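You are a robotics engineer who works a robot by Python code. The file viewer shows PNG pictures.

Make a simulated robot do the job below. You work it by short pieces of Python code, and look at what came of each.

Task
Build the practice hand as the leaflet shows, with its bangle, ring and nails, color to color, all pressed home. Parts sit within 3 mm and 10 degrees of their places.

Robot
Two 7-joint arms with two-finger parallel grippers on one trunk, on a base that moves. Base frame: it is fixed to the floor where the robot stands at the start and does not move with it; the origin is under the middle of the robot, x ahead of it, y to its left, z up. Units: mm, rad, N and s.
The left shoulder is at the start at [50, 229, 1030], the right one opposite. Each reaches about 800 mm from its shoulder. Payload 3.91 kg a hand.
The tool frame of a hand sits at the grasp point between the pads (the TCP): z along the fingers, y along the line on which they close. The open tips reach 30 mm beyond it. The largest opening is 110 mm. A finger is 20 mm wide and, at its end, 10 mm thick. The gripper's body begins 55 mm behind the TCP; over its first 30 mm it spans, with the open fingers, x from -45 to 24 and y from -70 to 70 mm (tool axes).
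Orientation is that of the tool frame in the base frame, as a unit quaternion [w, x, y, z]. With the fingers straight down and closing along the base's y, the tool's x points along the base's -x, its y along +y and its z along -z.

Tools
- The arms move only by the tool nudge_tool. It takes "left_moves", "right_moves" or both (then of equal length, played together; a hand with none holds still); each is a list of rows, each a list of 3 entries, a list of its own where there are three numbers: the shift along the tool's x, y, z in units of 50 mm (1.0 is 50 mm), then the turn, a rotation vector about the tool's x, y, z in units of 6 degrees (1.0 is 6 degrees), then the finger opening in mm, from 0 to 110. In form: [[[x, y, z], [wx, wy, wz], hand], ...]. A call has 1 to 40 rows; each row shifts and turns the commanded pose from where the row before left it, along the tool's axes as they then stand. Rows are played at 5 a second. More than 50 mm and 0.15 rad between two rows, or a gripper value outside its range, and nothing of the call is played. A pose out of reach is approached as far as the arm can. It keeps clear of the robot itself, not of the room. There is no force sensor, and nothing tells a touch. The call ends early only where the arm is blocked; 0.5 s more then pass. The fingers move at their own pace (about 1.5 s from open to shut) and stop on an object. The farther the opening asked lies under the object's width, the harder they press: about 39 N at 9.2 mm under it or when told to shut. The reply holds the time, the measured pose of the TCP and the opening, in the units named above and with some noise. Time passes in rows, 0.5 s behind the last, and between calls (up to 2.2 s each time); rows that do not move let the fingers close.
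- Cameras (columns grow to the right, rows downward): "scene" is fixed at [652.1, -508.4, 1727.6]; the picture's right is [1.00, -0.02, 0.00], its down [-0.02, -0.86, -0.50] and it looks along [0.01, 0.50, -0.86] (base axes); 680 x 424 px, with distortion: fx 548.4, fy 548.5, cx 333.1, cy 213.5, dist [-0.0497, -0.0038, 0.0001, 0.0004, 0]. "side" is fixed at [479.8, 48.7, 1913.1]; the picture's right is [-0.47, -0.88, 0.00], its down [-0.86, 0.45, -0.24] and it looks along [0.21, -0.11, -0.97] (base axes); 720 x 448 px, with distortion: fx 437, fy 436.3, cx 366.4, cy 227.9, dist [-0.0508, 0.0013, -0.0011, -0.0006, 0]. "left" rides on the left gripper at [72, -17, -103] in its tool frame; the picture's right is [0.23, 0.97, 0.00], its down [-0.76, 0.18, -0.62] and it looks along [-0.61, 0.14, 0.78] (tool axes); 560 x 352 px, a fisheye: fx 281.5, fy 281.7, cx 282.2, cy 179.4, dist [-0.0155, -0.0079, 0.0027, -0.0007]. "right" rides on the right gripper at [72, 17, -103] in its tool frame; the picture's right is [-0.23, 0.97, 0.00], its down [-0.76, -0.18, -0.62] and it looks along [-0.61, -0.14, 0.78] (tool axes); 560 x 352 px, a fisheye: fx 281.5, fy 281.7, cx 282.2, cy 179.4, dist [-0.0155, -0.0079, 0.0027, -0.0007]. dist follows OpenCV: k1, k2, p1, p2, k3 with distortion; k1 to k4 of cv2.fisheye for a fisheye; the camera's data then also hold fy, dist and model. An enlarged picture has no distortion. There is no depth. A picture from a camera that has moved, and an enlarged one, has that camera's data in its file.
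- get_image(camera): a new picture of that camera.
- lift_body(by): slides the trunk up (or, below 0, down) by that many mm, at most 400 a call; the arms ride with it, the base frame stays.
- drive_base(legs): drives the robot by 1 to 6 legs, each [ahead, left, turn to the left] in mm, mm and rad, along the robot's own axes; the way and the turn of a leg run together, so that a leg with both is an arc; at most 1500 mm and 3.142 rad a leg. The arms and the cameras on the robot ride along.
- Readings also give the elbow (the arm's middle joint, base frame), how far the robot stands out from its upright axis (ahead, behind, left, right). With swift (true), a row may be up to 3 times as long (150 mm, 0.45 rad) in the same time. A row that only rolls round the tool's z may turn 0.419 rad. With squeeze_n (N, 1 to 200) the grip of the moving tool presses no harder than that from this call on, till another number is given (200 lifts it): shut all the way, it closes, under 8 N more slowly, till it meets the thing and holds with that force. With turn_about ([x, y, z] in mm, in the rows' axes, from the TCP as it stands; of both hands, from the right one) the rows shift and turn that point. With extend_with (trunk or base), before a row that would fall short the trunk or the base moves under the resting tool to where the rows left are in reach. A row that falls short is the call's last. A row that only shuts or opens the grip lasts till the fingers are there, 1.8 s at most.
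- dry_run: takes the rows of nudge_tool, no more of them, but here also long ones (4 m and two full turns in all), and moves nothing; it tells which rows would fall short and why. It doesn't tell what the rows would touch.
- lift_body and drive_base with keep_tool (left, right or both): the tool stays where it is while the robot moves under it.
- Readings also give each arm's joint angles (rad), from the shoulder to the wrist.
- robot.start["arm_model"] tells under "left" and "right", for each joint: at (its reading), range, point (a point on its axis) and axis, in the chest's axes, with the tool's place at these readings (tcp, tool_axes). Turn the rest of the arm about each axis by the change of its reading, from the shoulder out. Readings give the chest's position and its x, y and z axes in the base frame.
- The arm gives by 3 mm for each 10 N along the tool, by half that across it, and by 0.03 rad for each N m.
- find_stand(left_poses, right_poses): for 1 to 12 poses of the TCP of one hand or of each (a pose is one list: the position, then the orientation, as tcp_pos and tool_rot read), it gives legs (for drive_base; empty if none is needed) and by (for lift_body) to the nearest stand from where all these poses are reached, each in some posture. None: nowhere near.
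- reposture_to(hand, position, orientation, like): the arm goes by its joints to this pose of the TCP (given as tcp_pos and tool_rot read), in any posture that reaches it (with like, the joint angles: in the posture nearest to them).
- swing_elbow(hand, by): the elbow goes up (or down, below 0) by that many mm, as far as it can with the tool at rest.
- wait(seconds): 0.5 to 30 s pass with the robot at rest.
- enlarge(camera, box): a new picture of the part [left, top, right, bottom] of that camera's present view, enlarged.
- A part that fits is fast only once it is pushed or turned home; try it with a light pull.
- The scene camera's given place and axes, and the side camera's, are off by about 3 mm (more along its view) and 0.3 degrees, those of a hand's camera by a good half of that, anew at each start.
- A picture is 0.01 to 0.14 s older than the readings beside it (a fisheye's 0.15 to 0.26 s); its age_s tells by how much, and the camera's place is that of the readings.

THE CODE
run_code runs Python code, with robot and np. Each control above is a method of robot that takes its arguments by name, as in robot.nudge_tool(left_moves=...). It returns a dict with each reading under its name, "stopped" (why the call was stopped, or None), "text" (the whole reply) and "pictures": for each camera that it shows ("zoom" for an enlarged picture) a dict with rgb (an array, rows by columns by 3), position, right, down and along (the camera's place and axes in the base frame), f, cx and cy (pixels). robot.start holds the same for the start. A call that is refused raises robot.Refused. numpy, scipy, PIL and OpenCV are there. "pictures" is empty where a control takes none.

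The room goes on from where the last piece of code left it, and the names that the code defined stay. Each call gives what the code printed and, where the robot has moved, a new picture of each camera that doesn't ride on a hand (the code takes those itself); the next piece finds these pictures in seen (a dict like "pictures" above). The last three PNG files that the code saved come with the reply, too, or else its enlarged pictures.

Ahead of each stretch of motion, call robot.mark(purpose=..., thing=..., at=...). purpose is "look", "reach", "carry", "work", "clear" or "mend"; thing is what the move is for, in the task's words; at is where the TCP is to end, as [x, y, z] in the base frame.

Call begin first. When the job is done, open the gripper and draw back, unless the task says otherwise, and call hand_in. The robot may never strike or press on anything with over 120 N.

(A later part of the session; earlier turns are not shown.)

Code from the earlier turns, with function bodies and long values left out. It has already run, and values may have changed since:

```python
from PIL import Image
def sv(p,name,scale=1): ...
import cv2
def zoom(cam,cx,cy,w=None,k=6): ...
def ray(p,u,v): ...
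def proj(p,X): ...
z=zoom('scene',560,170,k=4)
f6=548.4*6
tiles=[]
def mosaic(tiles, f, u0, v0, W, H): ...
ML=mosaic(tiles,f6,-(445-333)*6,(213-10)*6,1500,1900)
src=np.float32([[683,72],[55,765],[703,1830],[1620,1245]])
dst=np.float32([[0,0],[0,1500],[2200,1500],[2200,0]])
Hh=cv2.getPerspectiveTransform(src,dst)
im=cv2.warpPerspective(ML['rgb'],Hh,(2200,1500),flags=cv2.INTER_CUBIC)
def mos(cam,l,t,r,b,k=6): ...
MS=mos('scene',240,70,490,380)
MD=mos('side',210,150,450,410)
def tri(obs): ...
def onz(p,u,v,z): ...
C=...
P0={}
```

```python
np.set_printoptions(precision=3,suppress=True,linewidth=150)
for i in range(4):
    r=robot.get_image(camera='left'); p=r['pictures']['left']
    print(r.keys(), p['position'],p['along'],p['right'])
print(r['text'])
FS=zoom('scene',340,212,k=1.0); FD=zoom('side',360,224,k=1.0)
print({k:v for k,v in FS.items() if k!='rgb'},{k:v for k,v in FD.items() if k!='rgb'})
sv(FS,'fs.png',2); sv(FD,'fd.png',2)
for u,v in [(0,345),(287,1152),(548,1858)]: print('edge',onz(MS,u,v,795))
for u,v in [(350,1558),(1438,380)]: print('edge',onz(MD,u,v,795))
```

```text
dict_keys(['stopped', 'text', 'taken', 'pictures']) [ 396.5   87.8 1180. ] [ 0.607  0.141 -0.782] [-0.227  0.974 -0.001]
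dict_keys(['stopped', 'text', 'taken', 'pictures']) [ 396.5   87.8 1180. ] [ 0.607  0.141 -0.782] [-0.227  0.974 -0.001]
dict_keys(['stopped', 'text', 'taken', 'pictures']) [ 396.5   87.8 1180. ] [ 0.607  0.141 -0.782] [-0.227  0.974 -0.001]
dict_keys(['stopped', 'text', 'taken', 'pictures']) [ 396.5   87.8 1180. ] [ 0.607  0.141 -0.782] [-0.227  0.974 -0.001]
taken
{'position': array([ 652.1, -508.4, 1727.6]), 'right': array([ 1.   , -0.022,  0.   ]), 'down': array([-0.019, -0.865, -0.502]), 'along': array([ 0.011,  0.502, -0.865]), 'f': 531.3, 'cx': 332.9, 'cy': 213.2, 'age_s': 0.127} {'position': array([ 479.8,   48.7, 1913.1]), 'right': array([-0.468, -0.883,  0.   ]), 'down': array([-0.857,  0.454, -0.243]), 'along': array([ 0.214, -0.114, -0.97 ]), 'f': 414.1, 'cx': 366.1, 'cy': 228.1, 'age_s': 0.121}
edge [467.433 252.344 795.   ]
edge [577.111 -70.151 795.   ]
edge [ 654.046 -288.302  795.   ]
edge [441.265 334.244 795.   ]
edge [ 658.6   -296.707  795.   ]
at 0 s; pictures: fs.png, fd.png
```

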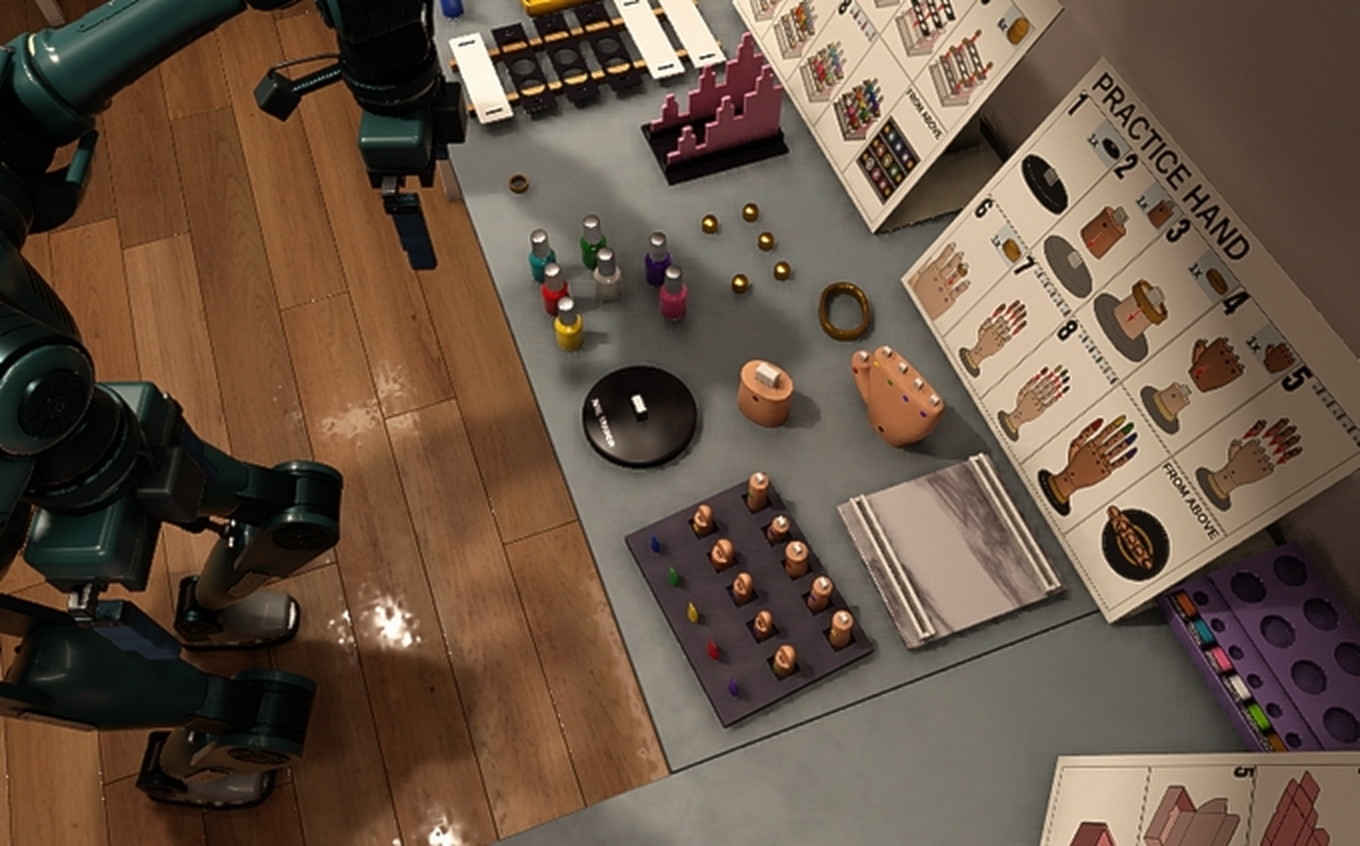

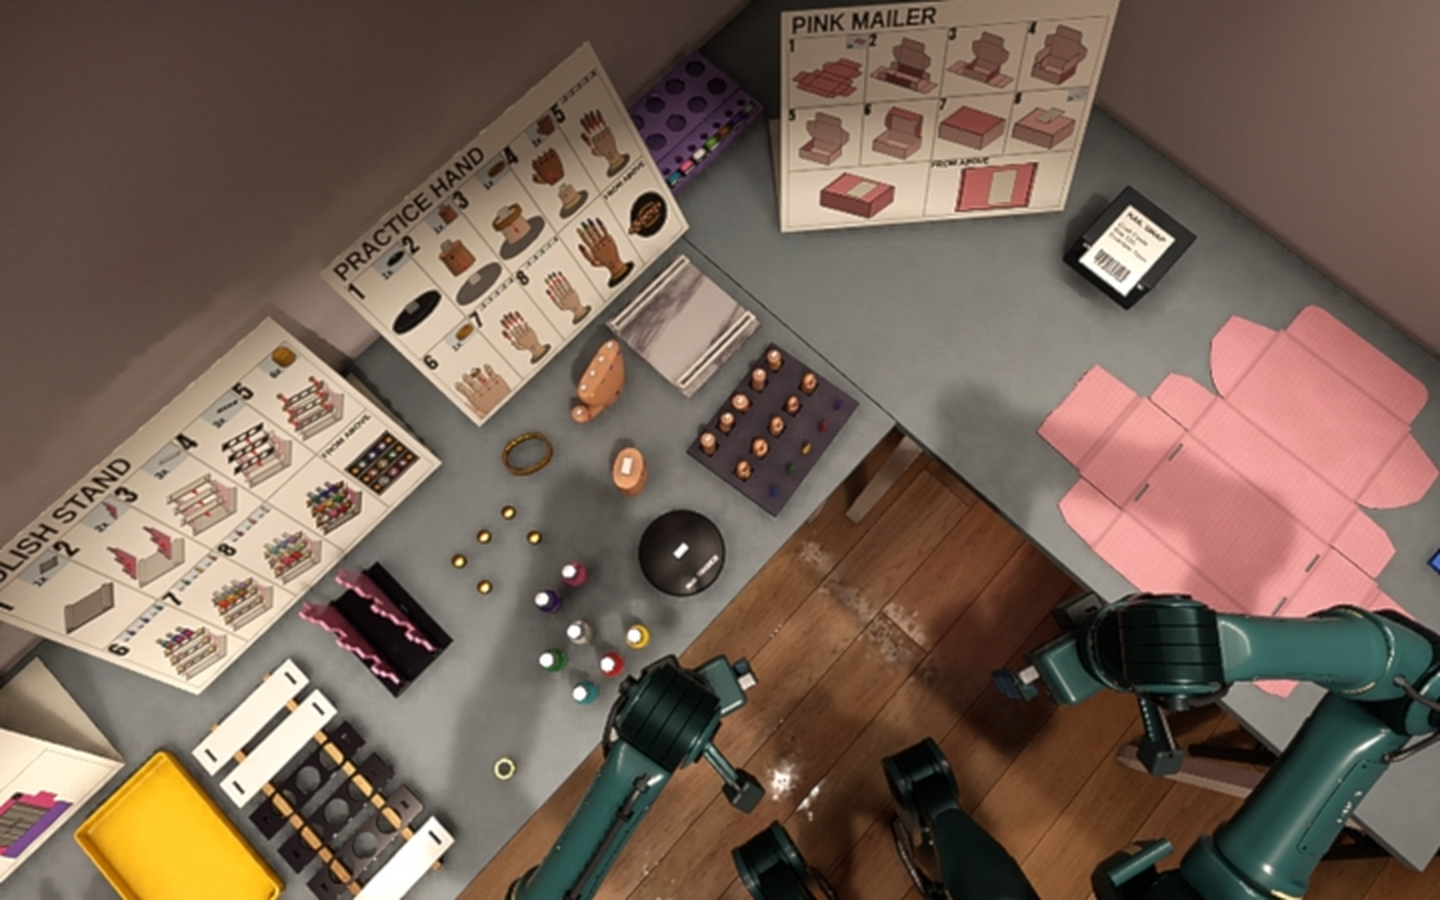

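```python
def info(p): return {k:v for k,v in p.items() if k!='rgb'}
H0a=zoom('left',215,140,k=5); H0b=zoom('left',165,115,k=6); H0c=zoom('left',390,160,k=6)
for p in (H0a,H0b,H0c): print(info(p),p['rgb'].shape)
sv(H0a,'a.png',2);sv(H0b,'b.png',2);sv(H0c,'c.png',2)
print(proj(H0a,P0['basepeg'])*2)
```

```text
{'position': array([ 396.5,   87.8, 1180. ]), 'right': array([-0.227,  0.974, -0.001]), 'down': array([0.762, 0.178, 0.623]), 'along': array([ 0.607,  0.141, -0.782]), 'f': 1264.1, 'cx': 610.3, 'cy': 473.9, 'age_s': 0.239} (560, 560, 3)
{'position': array([ 396.5,   87.8, 1180. ]), 'right': array([-0.227,  0.974, -0.001]), 'down': array([0.762, 0.178, 0.623]), 'along': array([ 0.607,  0.141, -0.782]), 'f': 1274.9, 'cx': 888.4, 'cy': 614.9, 'age_s': 0.239} (560, 560, 3)
{'position': array([ 396.5,   87.8, 1180. ]), 'right': array([-0.227,  0.974, -0.001]), 'down': array([0.762, 0.178, 0.623]), 'along': array([ 0.607,  0.141, -0.782]), 'f': 1391.1, 'cx': -307.0, 'cy': 388.7, 'age_s': 0.239} (560, 560, 3)
[616.096 674.46 ]
at 0 s; pictures: a.png, b.png, c.png
```

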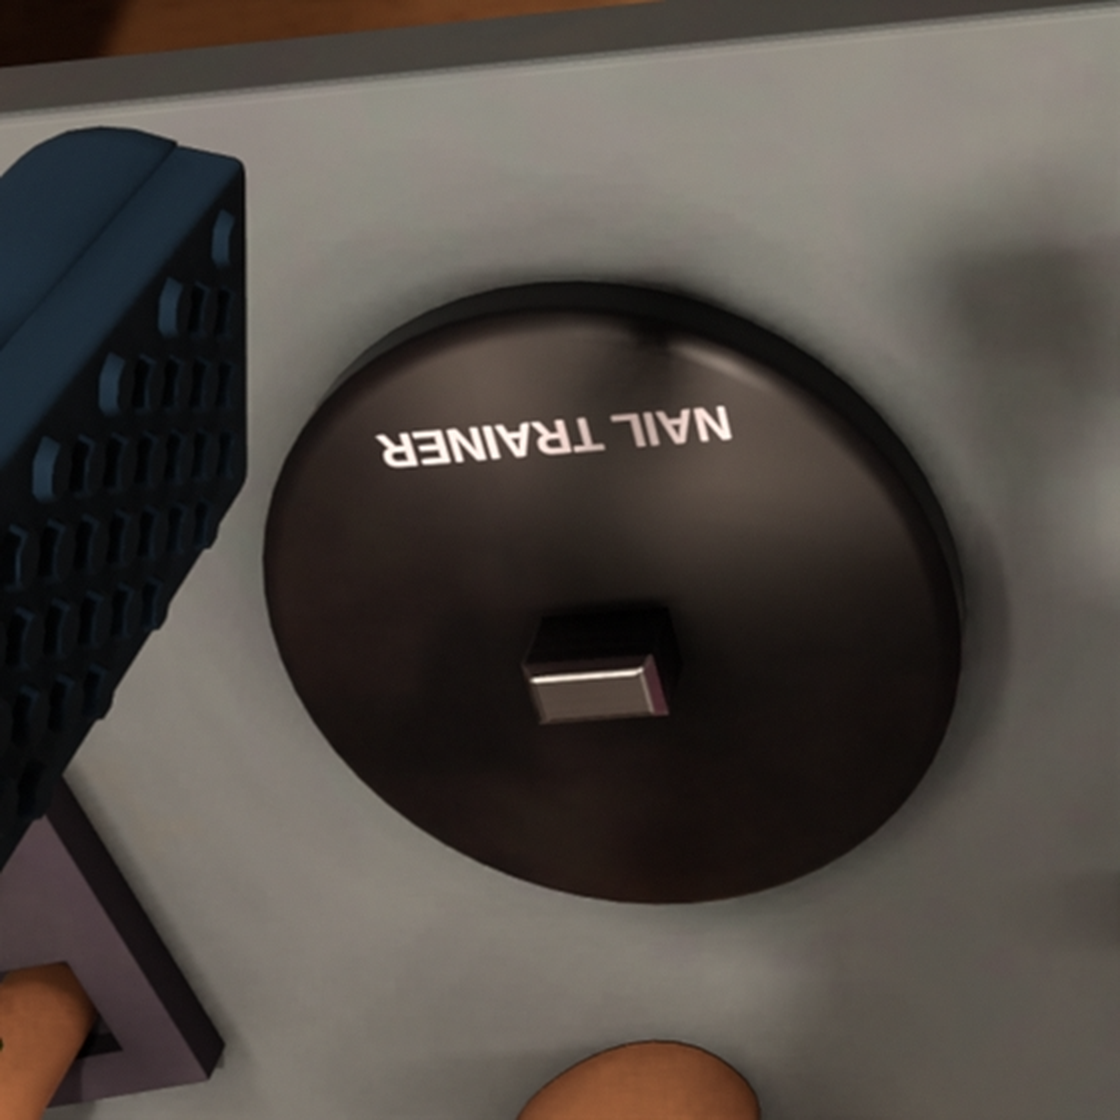

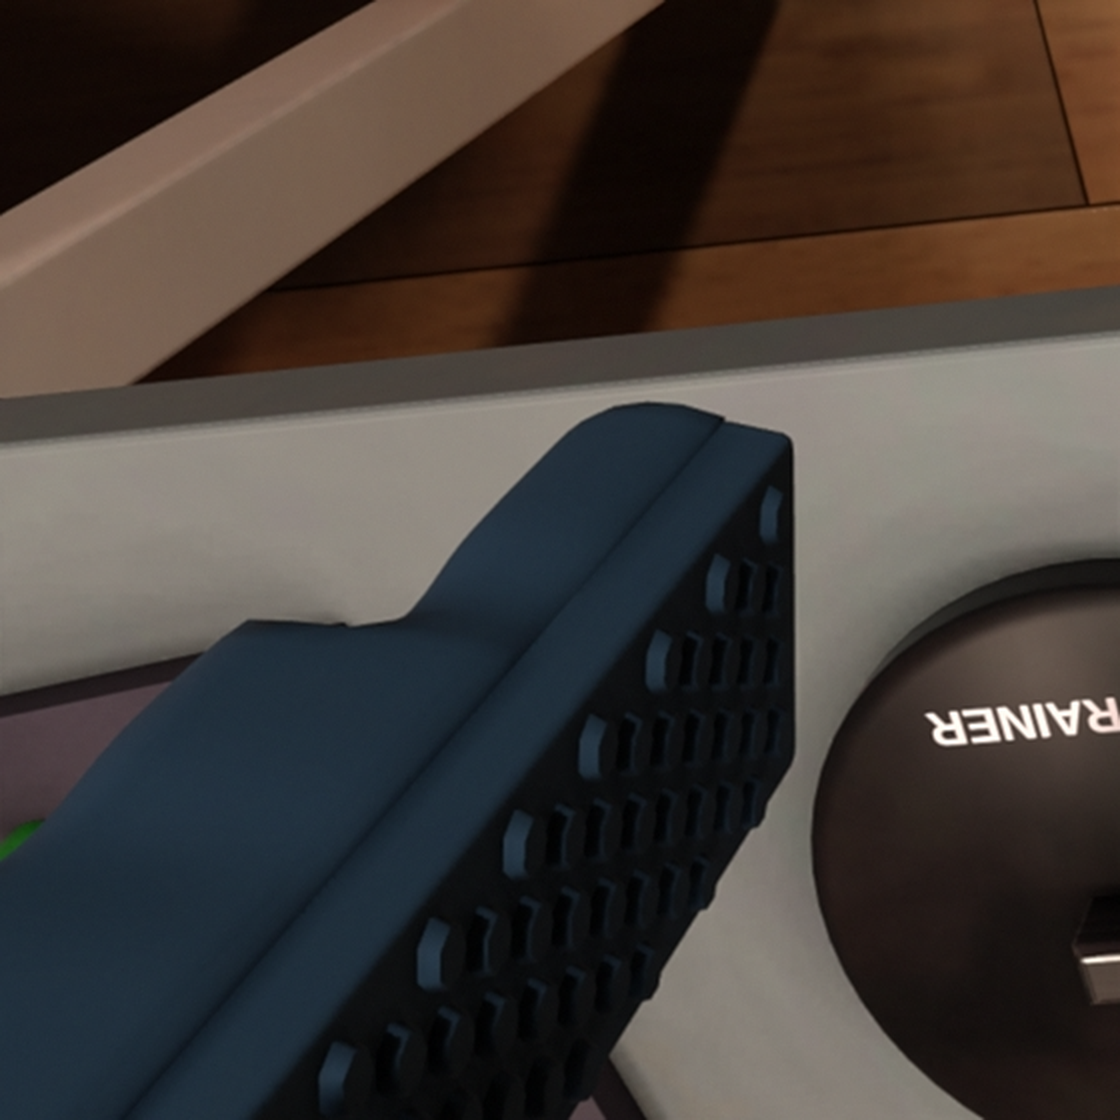

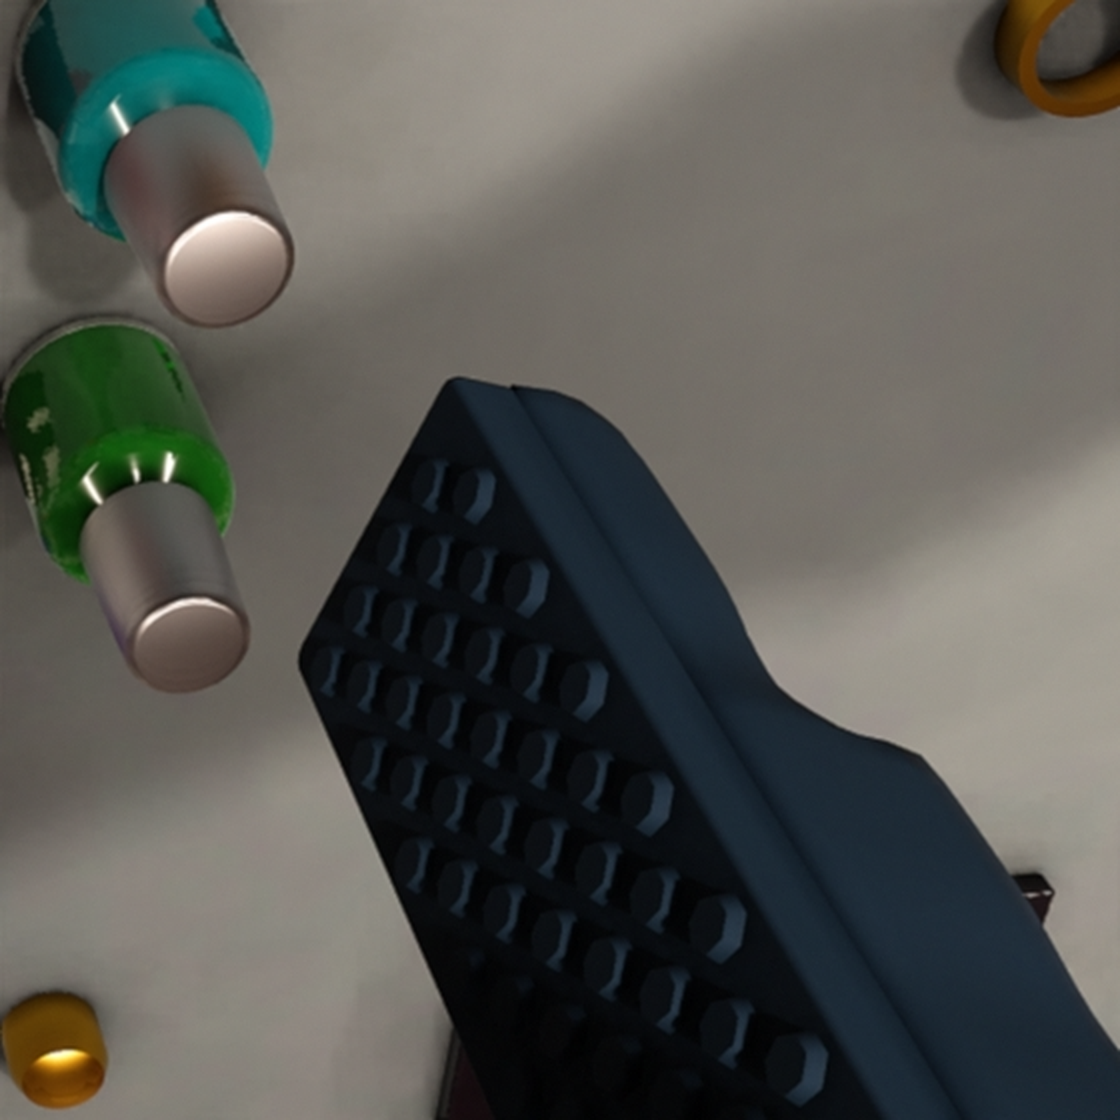

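```python
from scipy.spatial.transform import Rotation as Rot
from scipy.optimize import least_squares
from PIL import ImageDraw
def hmos(cam,l,t,r,b,f=1500):
    tiles=[]
    for cy in np.arange(t+25,b+25,50):
        for cx in np.arange(l+35,r+35,70):
            tiles.append(zoom(cam,cx,cy,k=6))
    # bounds
    def pin(u,v):
        x=(u-282.2)/281.5;y=(v-179.4)/281.7;th=np.hypot(x,y);s=np.tan(th*(1+0.0155*th**2+0.0079*th**4))/th
        return x*s,y*s
    pts=np.array([pin(u,v) for u in (l,(l+r)/2,r) for v in (t,(t+b)/2,b)])*f
    x0,y0=pts.min(0);x1,y1=pts.max(0)
    return mosaic(tiles,f,-x0,-y0,int(x1-x0),int(y1-y0))
HM0=hmos('left',140,90,460,230,f=1400)
print(HM0['rgb'].shape); sv(HM0,'hm0.png')
```

```text
(842, 1895, 3)
at 0 s; pictures: hm0.png
```

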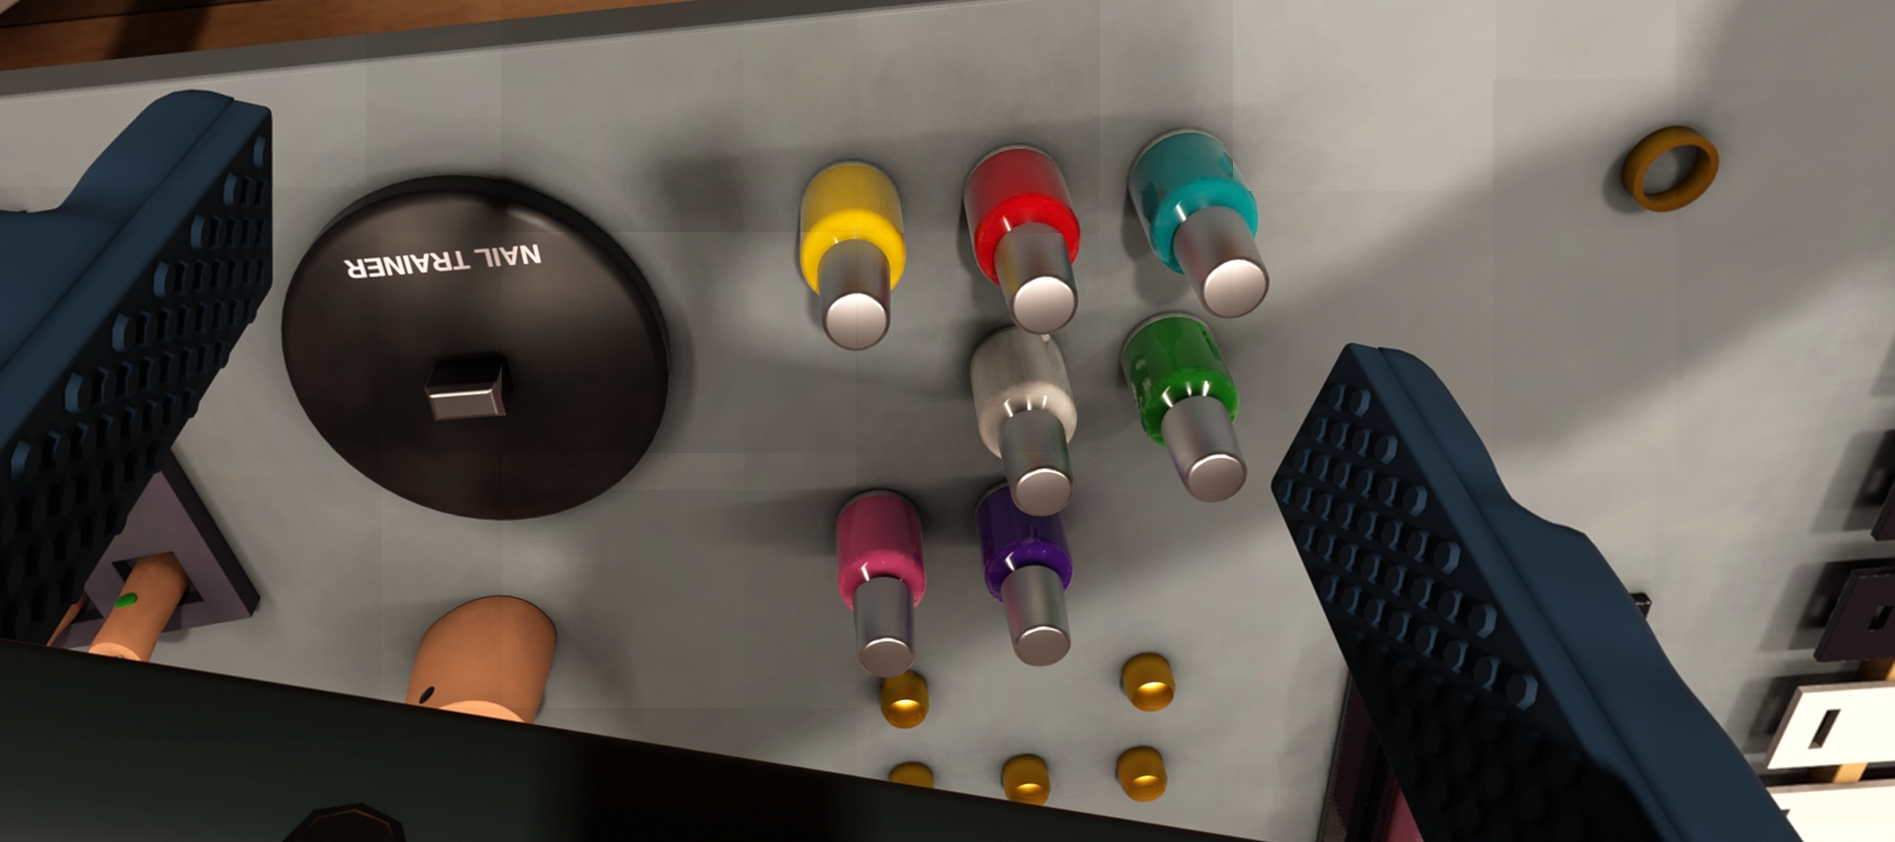

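```python
def crop(p,u,v,half,s,gain=1.0,gamma=1.0):
    # new picture dict centred at (u,v), +-half px, scale s
    hx,hy=(half,half) if np.isscalar(half) else half
    M=np.array([[s,0,-(u-hx)*s],[0,s,-(v-hy)*s]],float)
    im=cv2.warpAffine(np.asarray(p['rgb']),M,(int(2*hx*s),int(2*hy*s)),flags=cv2.INTER_CUBIC)
    if gain!=1 or gamma!=1: im=np.clip(255*(im/255.0*gain)**gamma,0,255).astype(np.uint8)
    q=dict(p); q.update(rgb=im,f=p['f']*s,cx=(p['cx']-(u-hx))*s,cy=(p['cy']-(v-hy))*s)
    return q
def sheet(ims,cols,name):
    h=max(i.shape[0] for i in ims);w=max(i.shape[1] for i in ims)
    rows=(len(ims)+cols-1)//cols
    S=np.zeros((rows*h,cols*w,3),np.uint8)
    for k,i in enumerate(ims): S[(k//cols)*h:(k//cols)*h+i.shape[0],(k%cols)*w:(k%cols)*w+i.shape[1]]=i
    Image.fromarray(S).save(name); return S
def line(im,a,b,col=(0,255,255),t=1):
    cv2.line(im,tuple(int(round(x*16)) for x in a),tuple(int(round(x*16)) for x in b),col,t,cv2.LINE_AA,4)
def cross(im,a,col=(0,255,255),r=6):
    line(im,(a[0]-r,a[1]),(a[0]+r,a[1]),col);line(im,(a[0],a[1]-r),(a[0],a[1]+r),col)
def txt(im,s,pos=(4,16),col=(255,255,0)): cv2.putText(im,s,pos,cv2.FONT_HERSHEY_SIMPLEX,0.5,col,1,cv2.LINE_AA)
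keys=['basepeg','wristpeg','pth','pix','pmid','pring','plit','Lg','Lp','Lr','Lb','Ly']
ims=[]
for p,j in ((MS,0),(MD,2)):
  for k in keys:
    h=50 if k in('basepeg','wristpeg') else 25
    q=crop(p,C[k][j],C[k][j+1],h,150/h); im=q['rgb'].copy(); cross(im,(150,150)); txt(im,k); ims.append(im)
sheet(ims,6,'a.png');
```

```text
at 0 s; pictures: a.png
```

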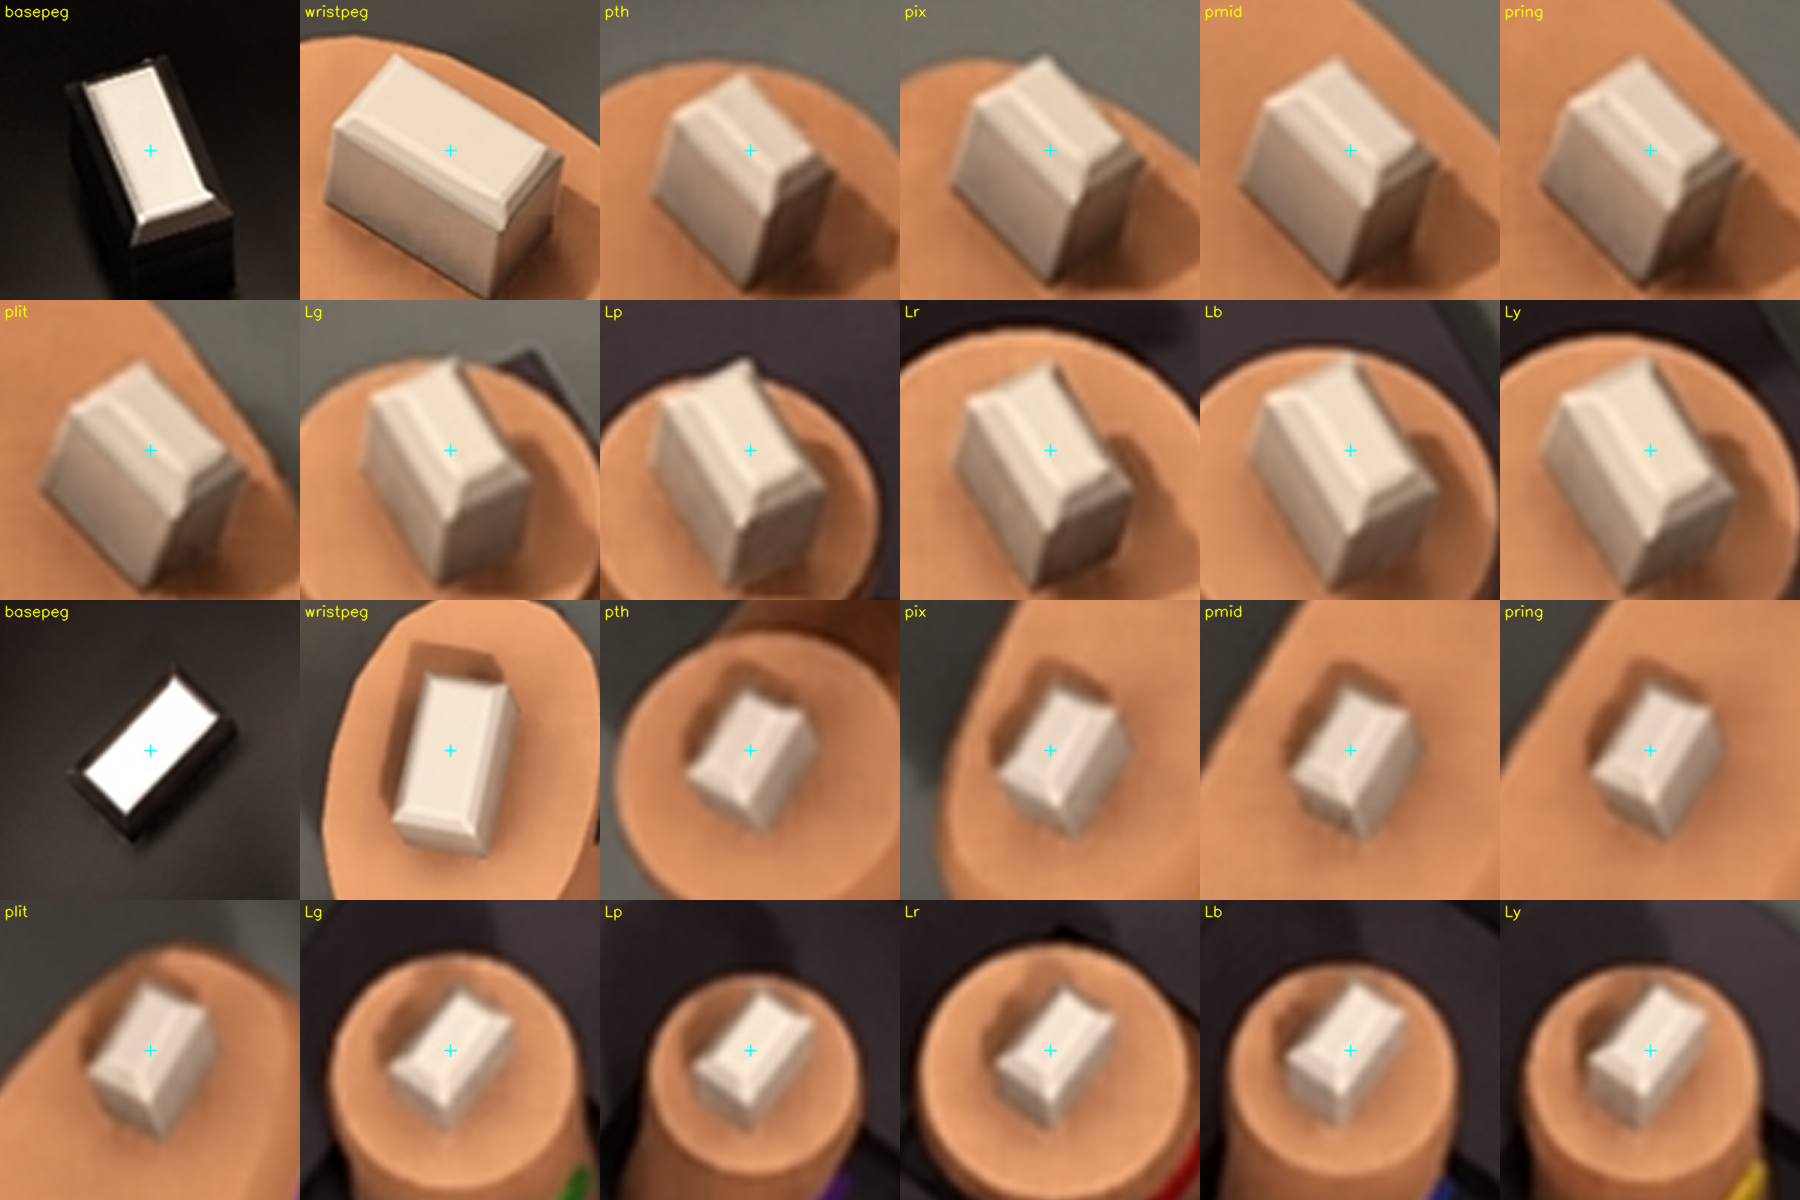

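```python
from scipy.ndimage import map_coordinates, gaussian_filter
from scipy.spatial import ConvexHull
def Rz(a): c,s=np.cos(a),np.sin(a); return np.array([[c,-s,0],[s,c,0],[0,0,1.]])
# part frame: X = hand normal (away from the robot), Y = along the row (toward thumb), Z up; origin = peg top centre
def pegV(L,W,H,c,ch=None):
    ch=c if ch is None else ch
    V=[]
    for sx in(-1,1):
        for sy in(-1,1):
            V+=[[sx*(W/2-c),sy*(L/2-c),0],[sx*W/2,sy*L/2,-ch],[sx*W/2,sy*L/2,-H]]
    return np.array(V,float)
def feat(p,wl=0.35,sig=0.8):
    key=('F',wl,sig)
    if key not in p:
        a=np.asarray(p['rgb']).astype(np.float32)
        a=np.stack([gaussian_filter(a[...,i],sig) for i in range(3)],-1)+12
        s=a.sum(2)
        p[key]=np.stack([wl*np.log(s),3*(a[...,0]-a[...,2])/s,3*(a[...,1]*2-a[...,0]-a[...,2])/s/1.7],-1)
    return p[key]
def info(p): return {k:v for k,v in p.items() if k!='rgb' and isinstance(k,str)}
def hull_samples(p,V,step=2.0,margin=2.0):
    uv=proj(p,V);h=ConvexHull(uv).vertices;out=[]
    for a,b in zip(h,np.roll(h,-1)):
        d=uv[b]-uv[a];L=np.linalg.norm(d)
        if L<2*margin+0.5: continue
        n=np.array([d[1],-d[0]])/L
        for t in np.linspace(margin/L,1-margin/L,max(1,int((L-2*margin)/step))): out.append((a,b,t,n[0],n[1]))
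    return np.array(out)
def search(p,uv,n,r,wl=0.35,sig=0.8):
    F=feat(p,wl,sig);s=np.arange(-r,r+0.01,0.25)
    pts=uv[:,None,:]+n[:,None,:]*s[None,:,None]
    pr=np.stack([map_coordinates(F[...,i],[pts[...,1],pts[...,0]],order=1,mode='nearest') for i in range(3)],-1)
    g=np.linalg.norm(np.gradient(pr,axis=1),axis=2)*4
    g=gaussian_filter(g,(0,1.5))
    gw=g*np.exp(-0.5*(s/r/0.8)**2)
    i=gw.argmax(1)
    # climb to the true local maximum
    for _ in range(6):
        ar=np.arange(len(i));ip=np.minimum(i+1,len(s)-1);im_=np.maximum(i-1,0)
        i=np.where(g[ar,ip]>g[ar,i],ip,np.where(g[ar,im_]>g[ar,i],im_,i))
    return uv+n*s[i][:,None],g[np.arange(len(i)),i]
def fit_hulls(fn,x0,rs=(6,4,3,2,2),prior=None,wl=0.35,keep=None):
    # fn(x)-> list of (pic,V)
    x=np.array(x0,float)
    for r in rs:
        D=[]
        for j,(p,V) in enumerate(fn(x)):
            S=hull_samples(p,V);a=S[:,0].astype(int);b=S[:,1].astype(int);t=S[:,2:3];n=S[:,3:5]
            X3=V[a]*(1-t)+V[b]*t
            uv=proj(p,X3)
            e,g=search(p,uv,n,r,wl);w=np.clip(g/np.percentile(g,60),0,1)
            if keep is not None: w=w*keep(j,X3,uv)
            D.append((a,b,t,n,e,w))
        def res(x):
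            o=[w*((proj(p,V[a]*(1-t)+V[b]*t)-e)*n).sum(1) for (p,V),(a,b,t,n,e,w) in zip(fn(x),D)]
            if prior is not None: o.append(prior(x))
            return np.concatenate(o)
        s=least_squares(res,x,loss='soft_l1',f_scale=0.5);x=s.x
    return x,np.sqrt(np.mean(s.fun**2))
def shifted(p,du,dv): 
    feat(p);q=dict(p);q['cx']=p['cx']+du;q['cy']=p['cy']+dv;return q
def drawhull(im,p,V,col=(0,255,255)):
    uv=proj(p,V);h=ConvexHull(uv).vertices
    for a,b in zip(h,np.roll(h,-1)): line(im,uv[a],uv[b],col)
small=keys[2:]
yaw0={k:np.radians(33 if k[0]=='p' else 25.3) for k in small}
# start offsets so that both picks are hit exactly
def off(p,X,u,v): return np.array([u,v])-proj(p,X)
def fn(x):
    L,W,H,c=x[:4];o=[]
    for i,k in enumerate(small):
        V=pegV(L,W,H,c)@Rz(x[4] if k[0]=='p' else x[5]).T+P0[k]
        o+=[(shifted(MS,*x[6+4*i:8+4*i]),V),(shifted(MD,*x[8+4*i:10+4*i]),V)]
    return o
x0=[8.5,5.5,9,1.2,np.radians(33),np.radians(25.3)]
for k in small: x0+=list(off(MS,P0[k],C[k][0],C[k][1]-2))+list(off(MD,P0[k],*C[k][2:]))
x,e=fit_hulls(fn,x0,rs=(4,3,2,2));print(x[:4],np.degrees(x[4:6]),e)
ims=[];OB={}
for j,(p,V) in enumerate(fn(x)):
    k=small[j//2];uv=proj(p,P0[k]);OB[(k,j%2)]=uv
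    q=crop(p,*uv,25,6);im=q['rgb'].copy();drawhull(im,q,V);cross(im,(150,150));txt(im,k);ims.append(im)
xs=x.copy()
def fn2(x):
    L,W,H,c=x[:4];V=pegV(L,W,H,c)@Rz(x[4]).T+P0['wristpeg']
    return [(shifted(MS,*x[5:7]),V),(shifted(MD,*x[7:9]),V)]
k='wristpeg'
x,e=fit_hulls(fn2,[22,12,16,2,np.radians(50)]+list(off(MS,P0[k],*C[k][:2]))+list(off(MD,P0[k],*C[k][2:])));print(x[:4],np.degrees(x[4]),e)
for j,(p,V) in enumerate(fn2(x)):
    uv=proj(p,P0[k]);OB[(k,j%2)]=uv
    q=crop(p,*uv,50,3);im=q['rgb'].copy();drawhull(im,q,V);cross(im,(150,150));txt(im,k);ims.append(im)
sheet(ims,6,'a.png');
```

```text
[  7.029   4.329 -92.862 -99.141] [32.3   25.453] 0.36382479703573317
[146.552 137.418 -51.465  -0.929] 51.24958701860422 1.0441308929251287
at 0 s; pictures: a.png
```

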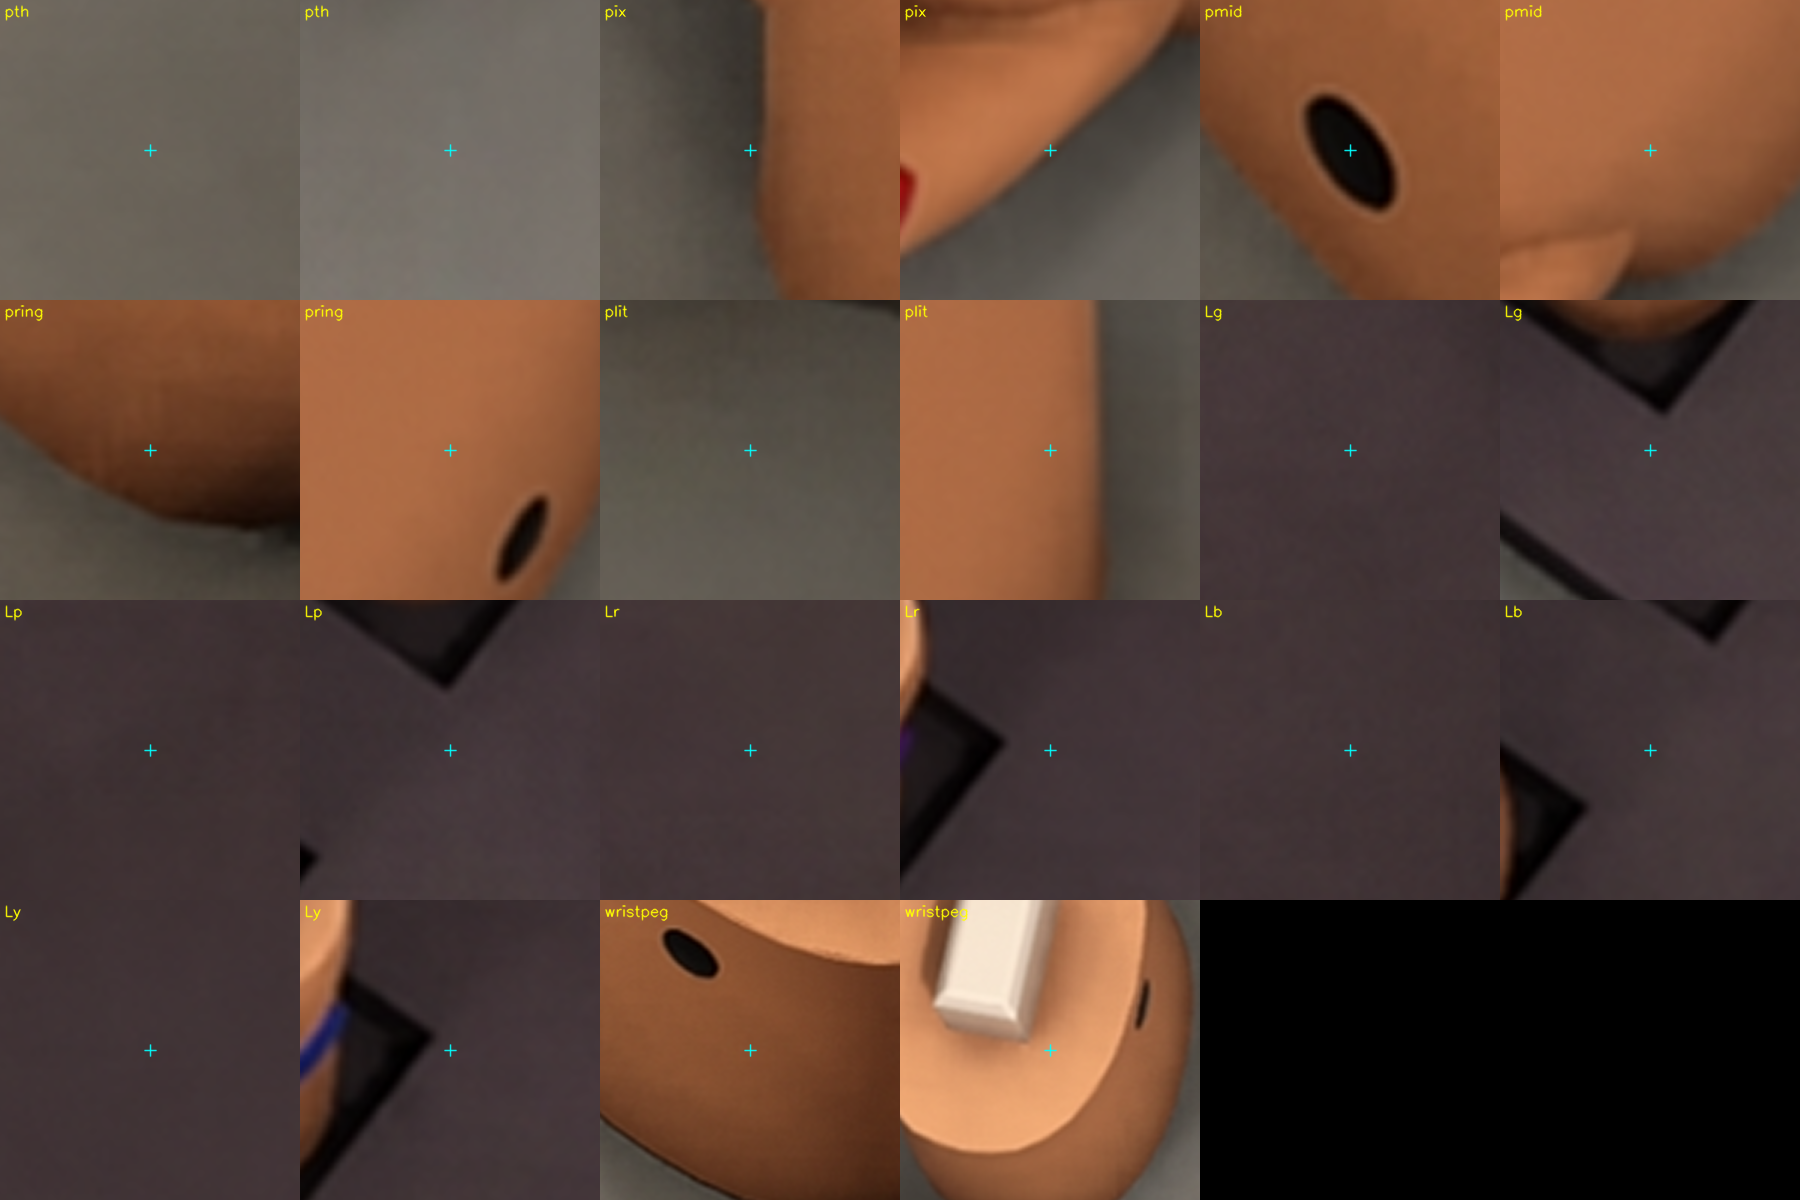

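```python
x0=np.array(x0);x0[:4]=[8,5.3,8.5,1.2]
sg=np.array([1,1,1,0.05,0.2,0.2]+[5]*40)
x,e=fit_hulls(fn,x0,rs=(4,3,2,2),prior=lambda x:(x-x0)/sg);print(x[:4],np.degrees(x[4:6]),e)
ims=[];OB={}
for j,(p,V) in enumerate(fn(x)):
    k=small[j//2];uv=proj(p,P0[k]);OB[(k,j%2)]=uv
    q=crop(p,*uv,25,6);im=q['rgb'].copy();drawhull(im,q,V);cross(im,(150,150));txt(im,k);ims.append(im)
k='wristpeg'
x1=np.array([22,12,16,2,np.radians(50)]+list(off(MS,P0[k],*C[k][:2]))+list(off(MD,P0[k],*C[k][2:])))
x,e=fit_hulls(fn2,x1,prior=lambda x:(x-x1)/np.array([2,2,2,0.1,0.2,5,5,5,5]));print(x[:4],np.degrees(x[4]),e)
for j,(p,V) in enumerate(fn2(x)):
    uv=proj(p,P0[k]);OB[(k,j%2)]=uv
    q=crop(p,*uv,50,3);im=q['rgb'].copy();drawhull(im,q,V);cross(im,(150,150));txt(im,k);ims.append(im)
sheet(ims,6,'a.png');
```

```text
[7.681 4.818 8.444 1.196] [33.15  25.912] 0.3772206160194906
[21.369 11.82  15.538  1.999] 51.56762015781152 0.28927751724329265
at 0 s; pictures: a.png
```

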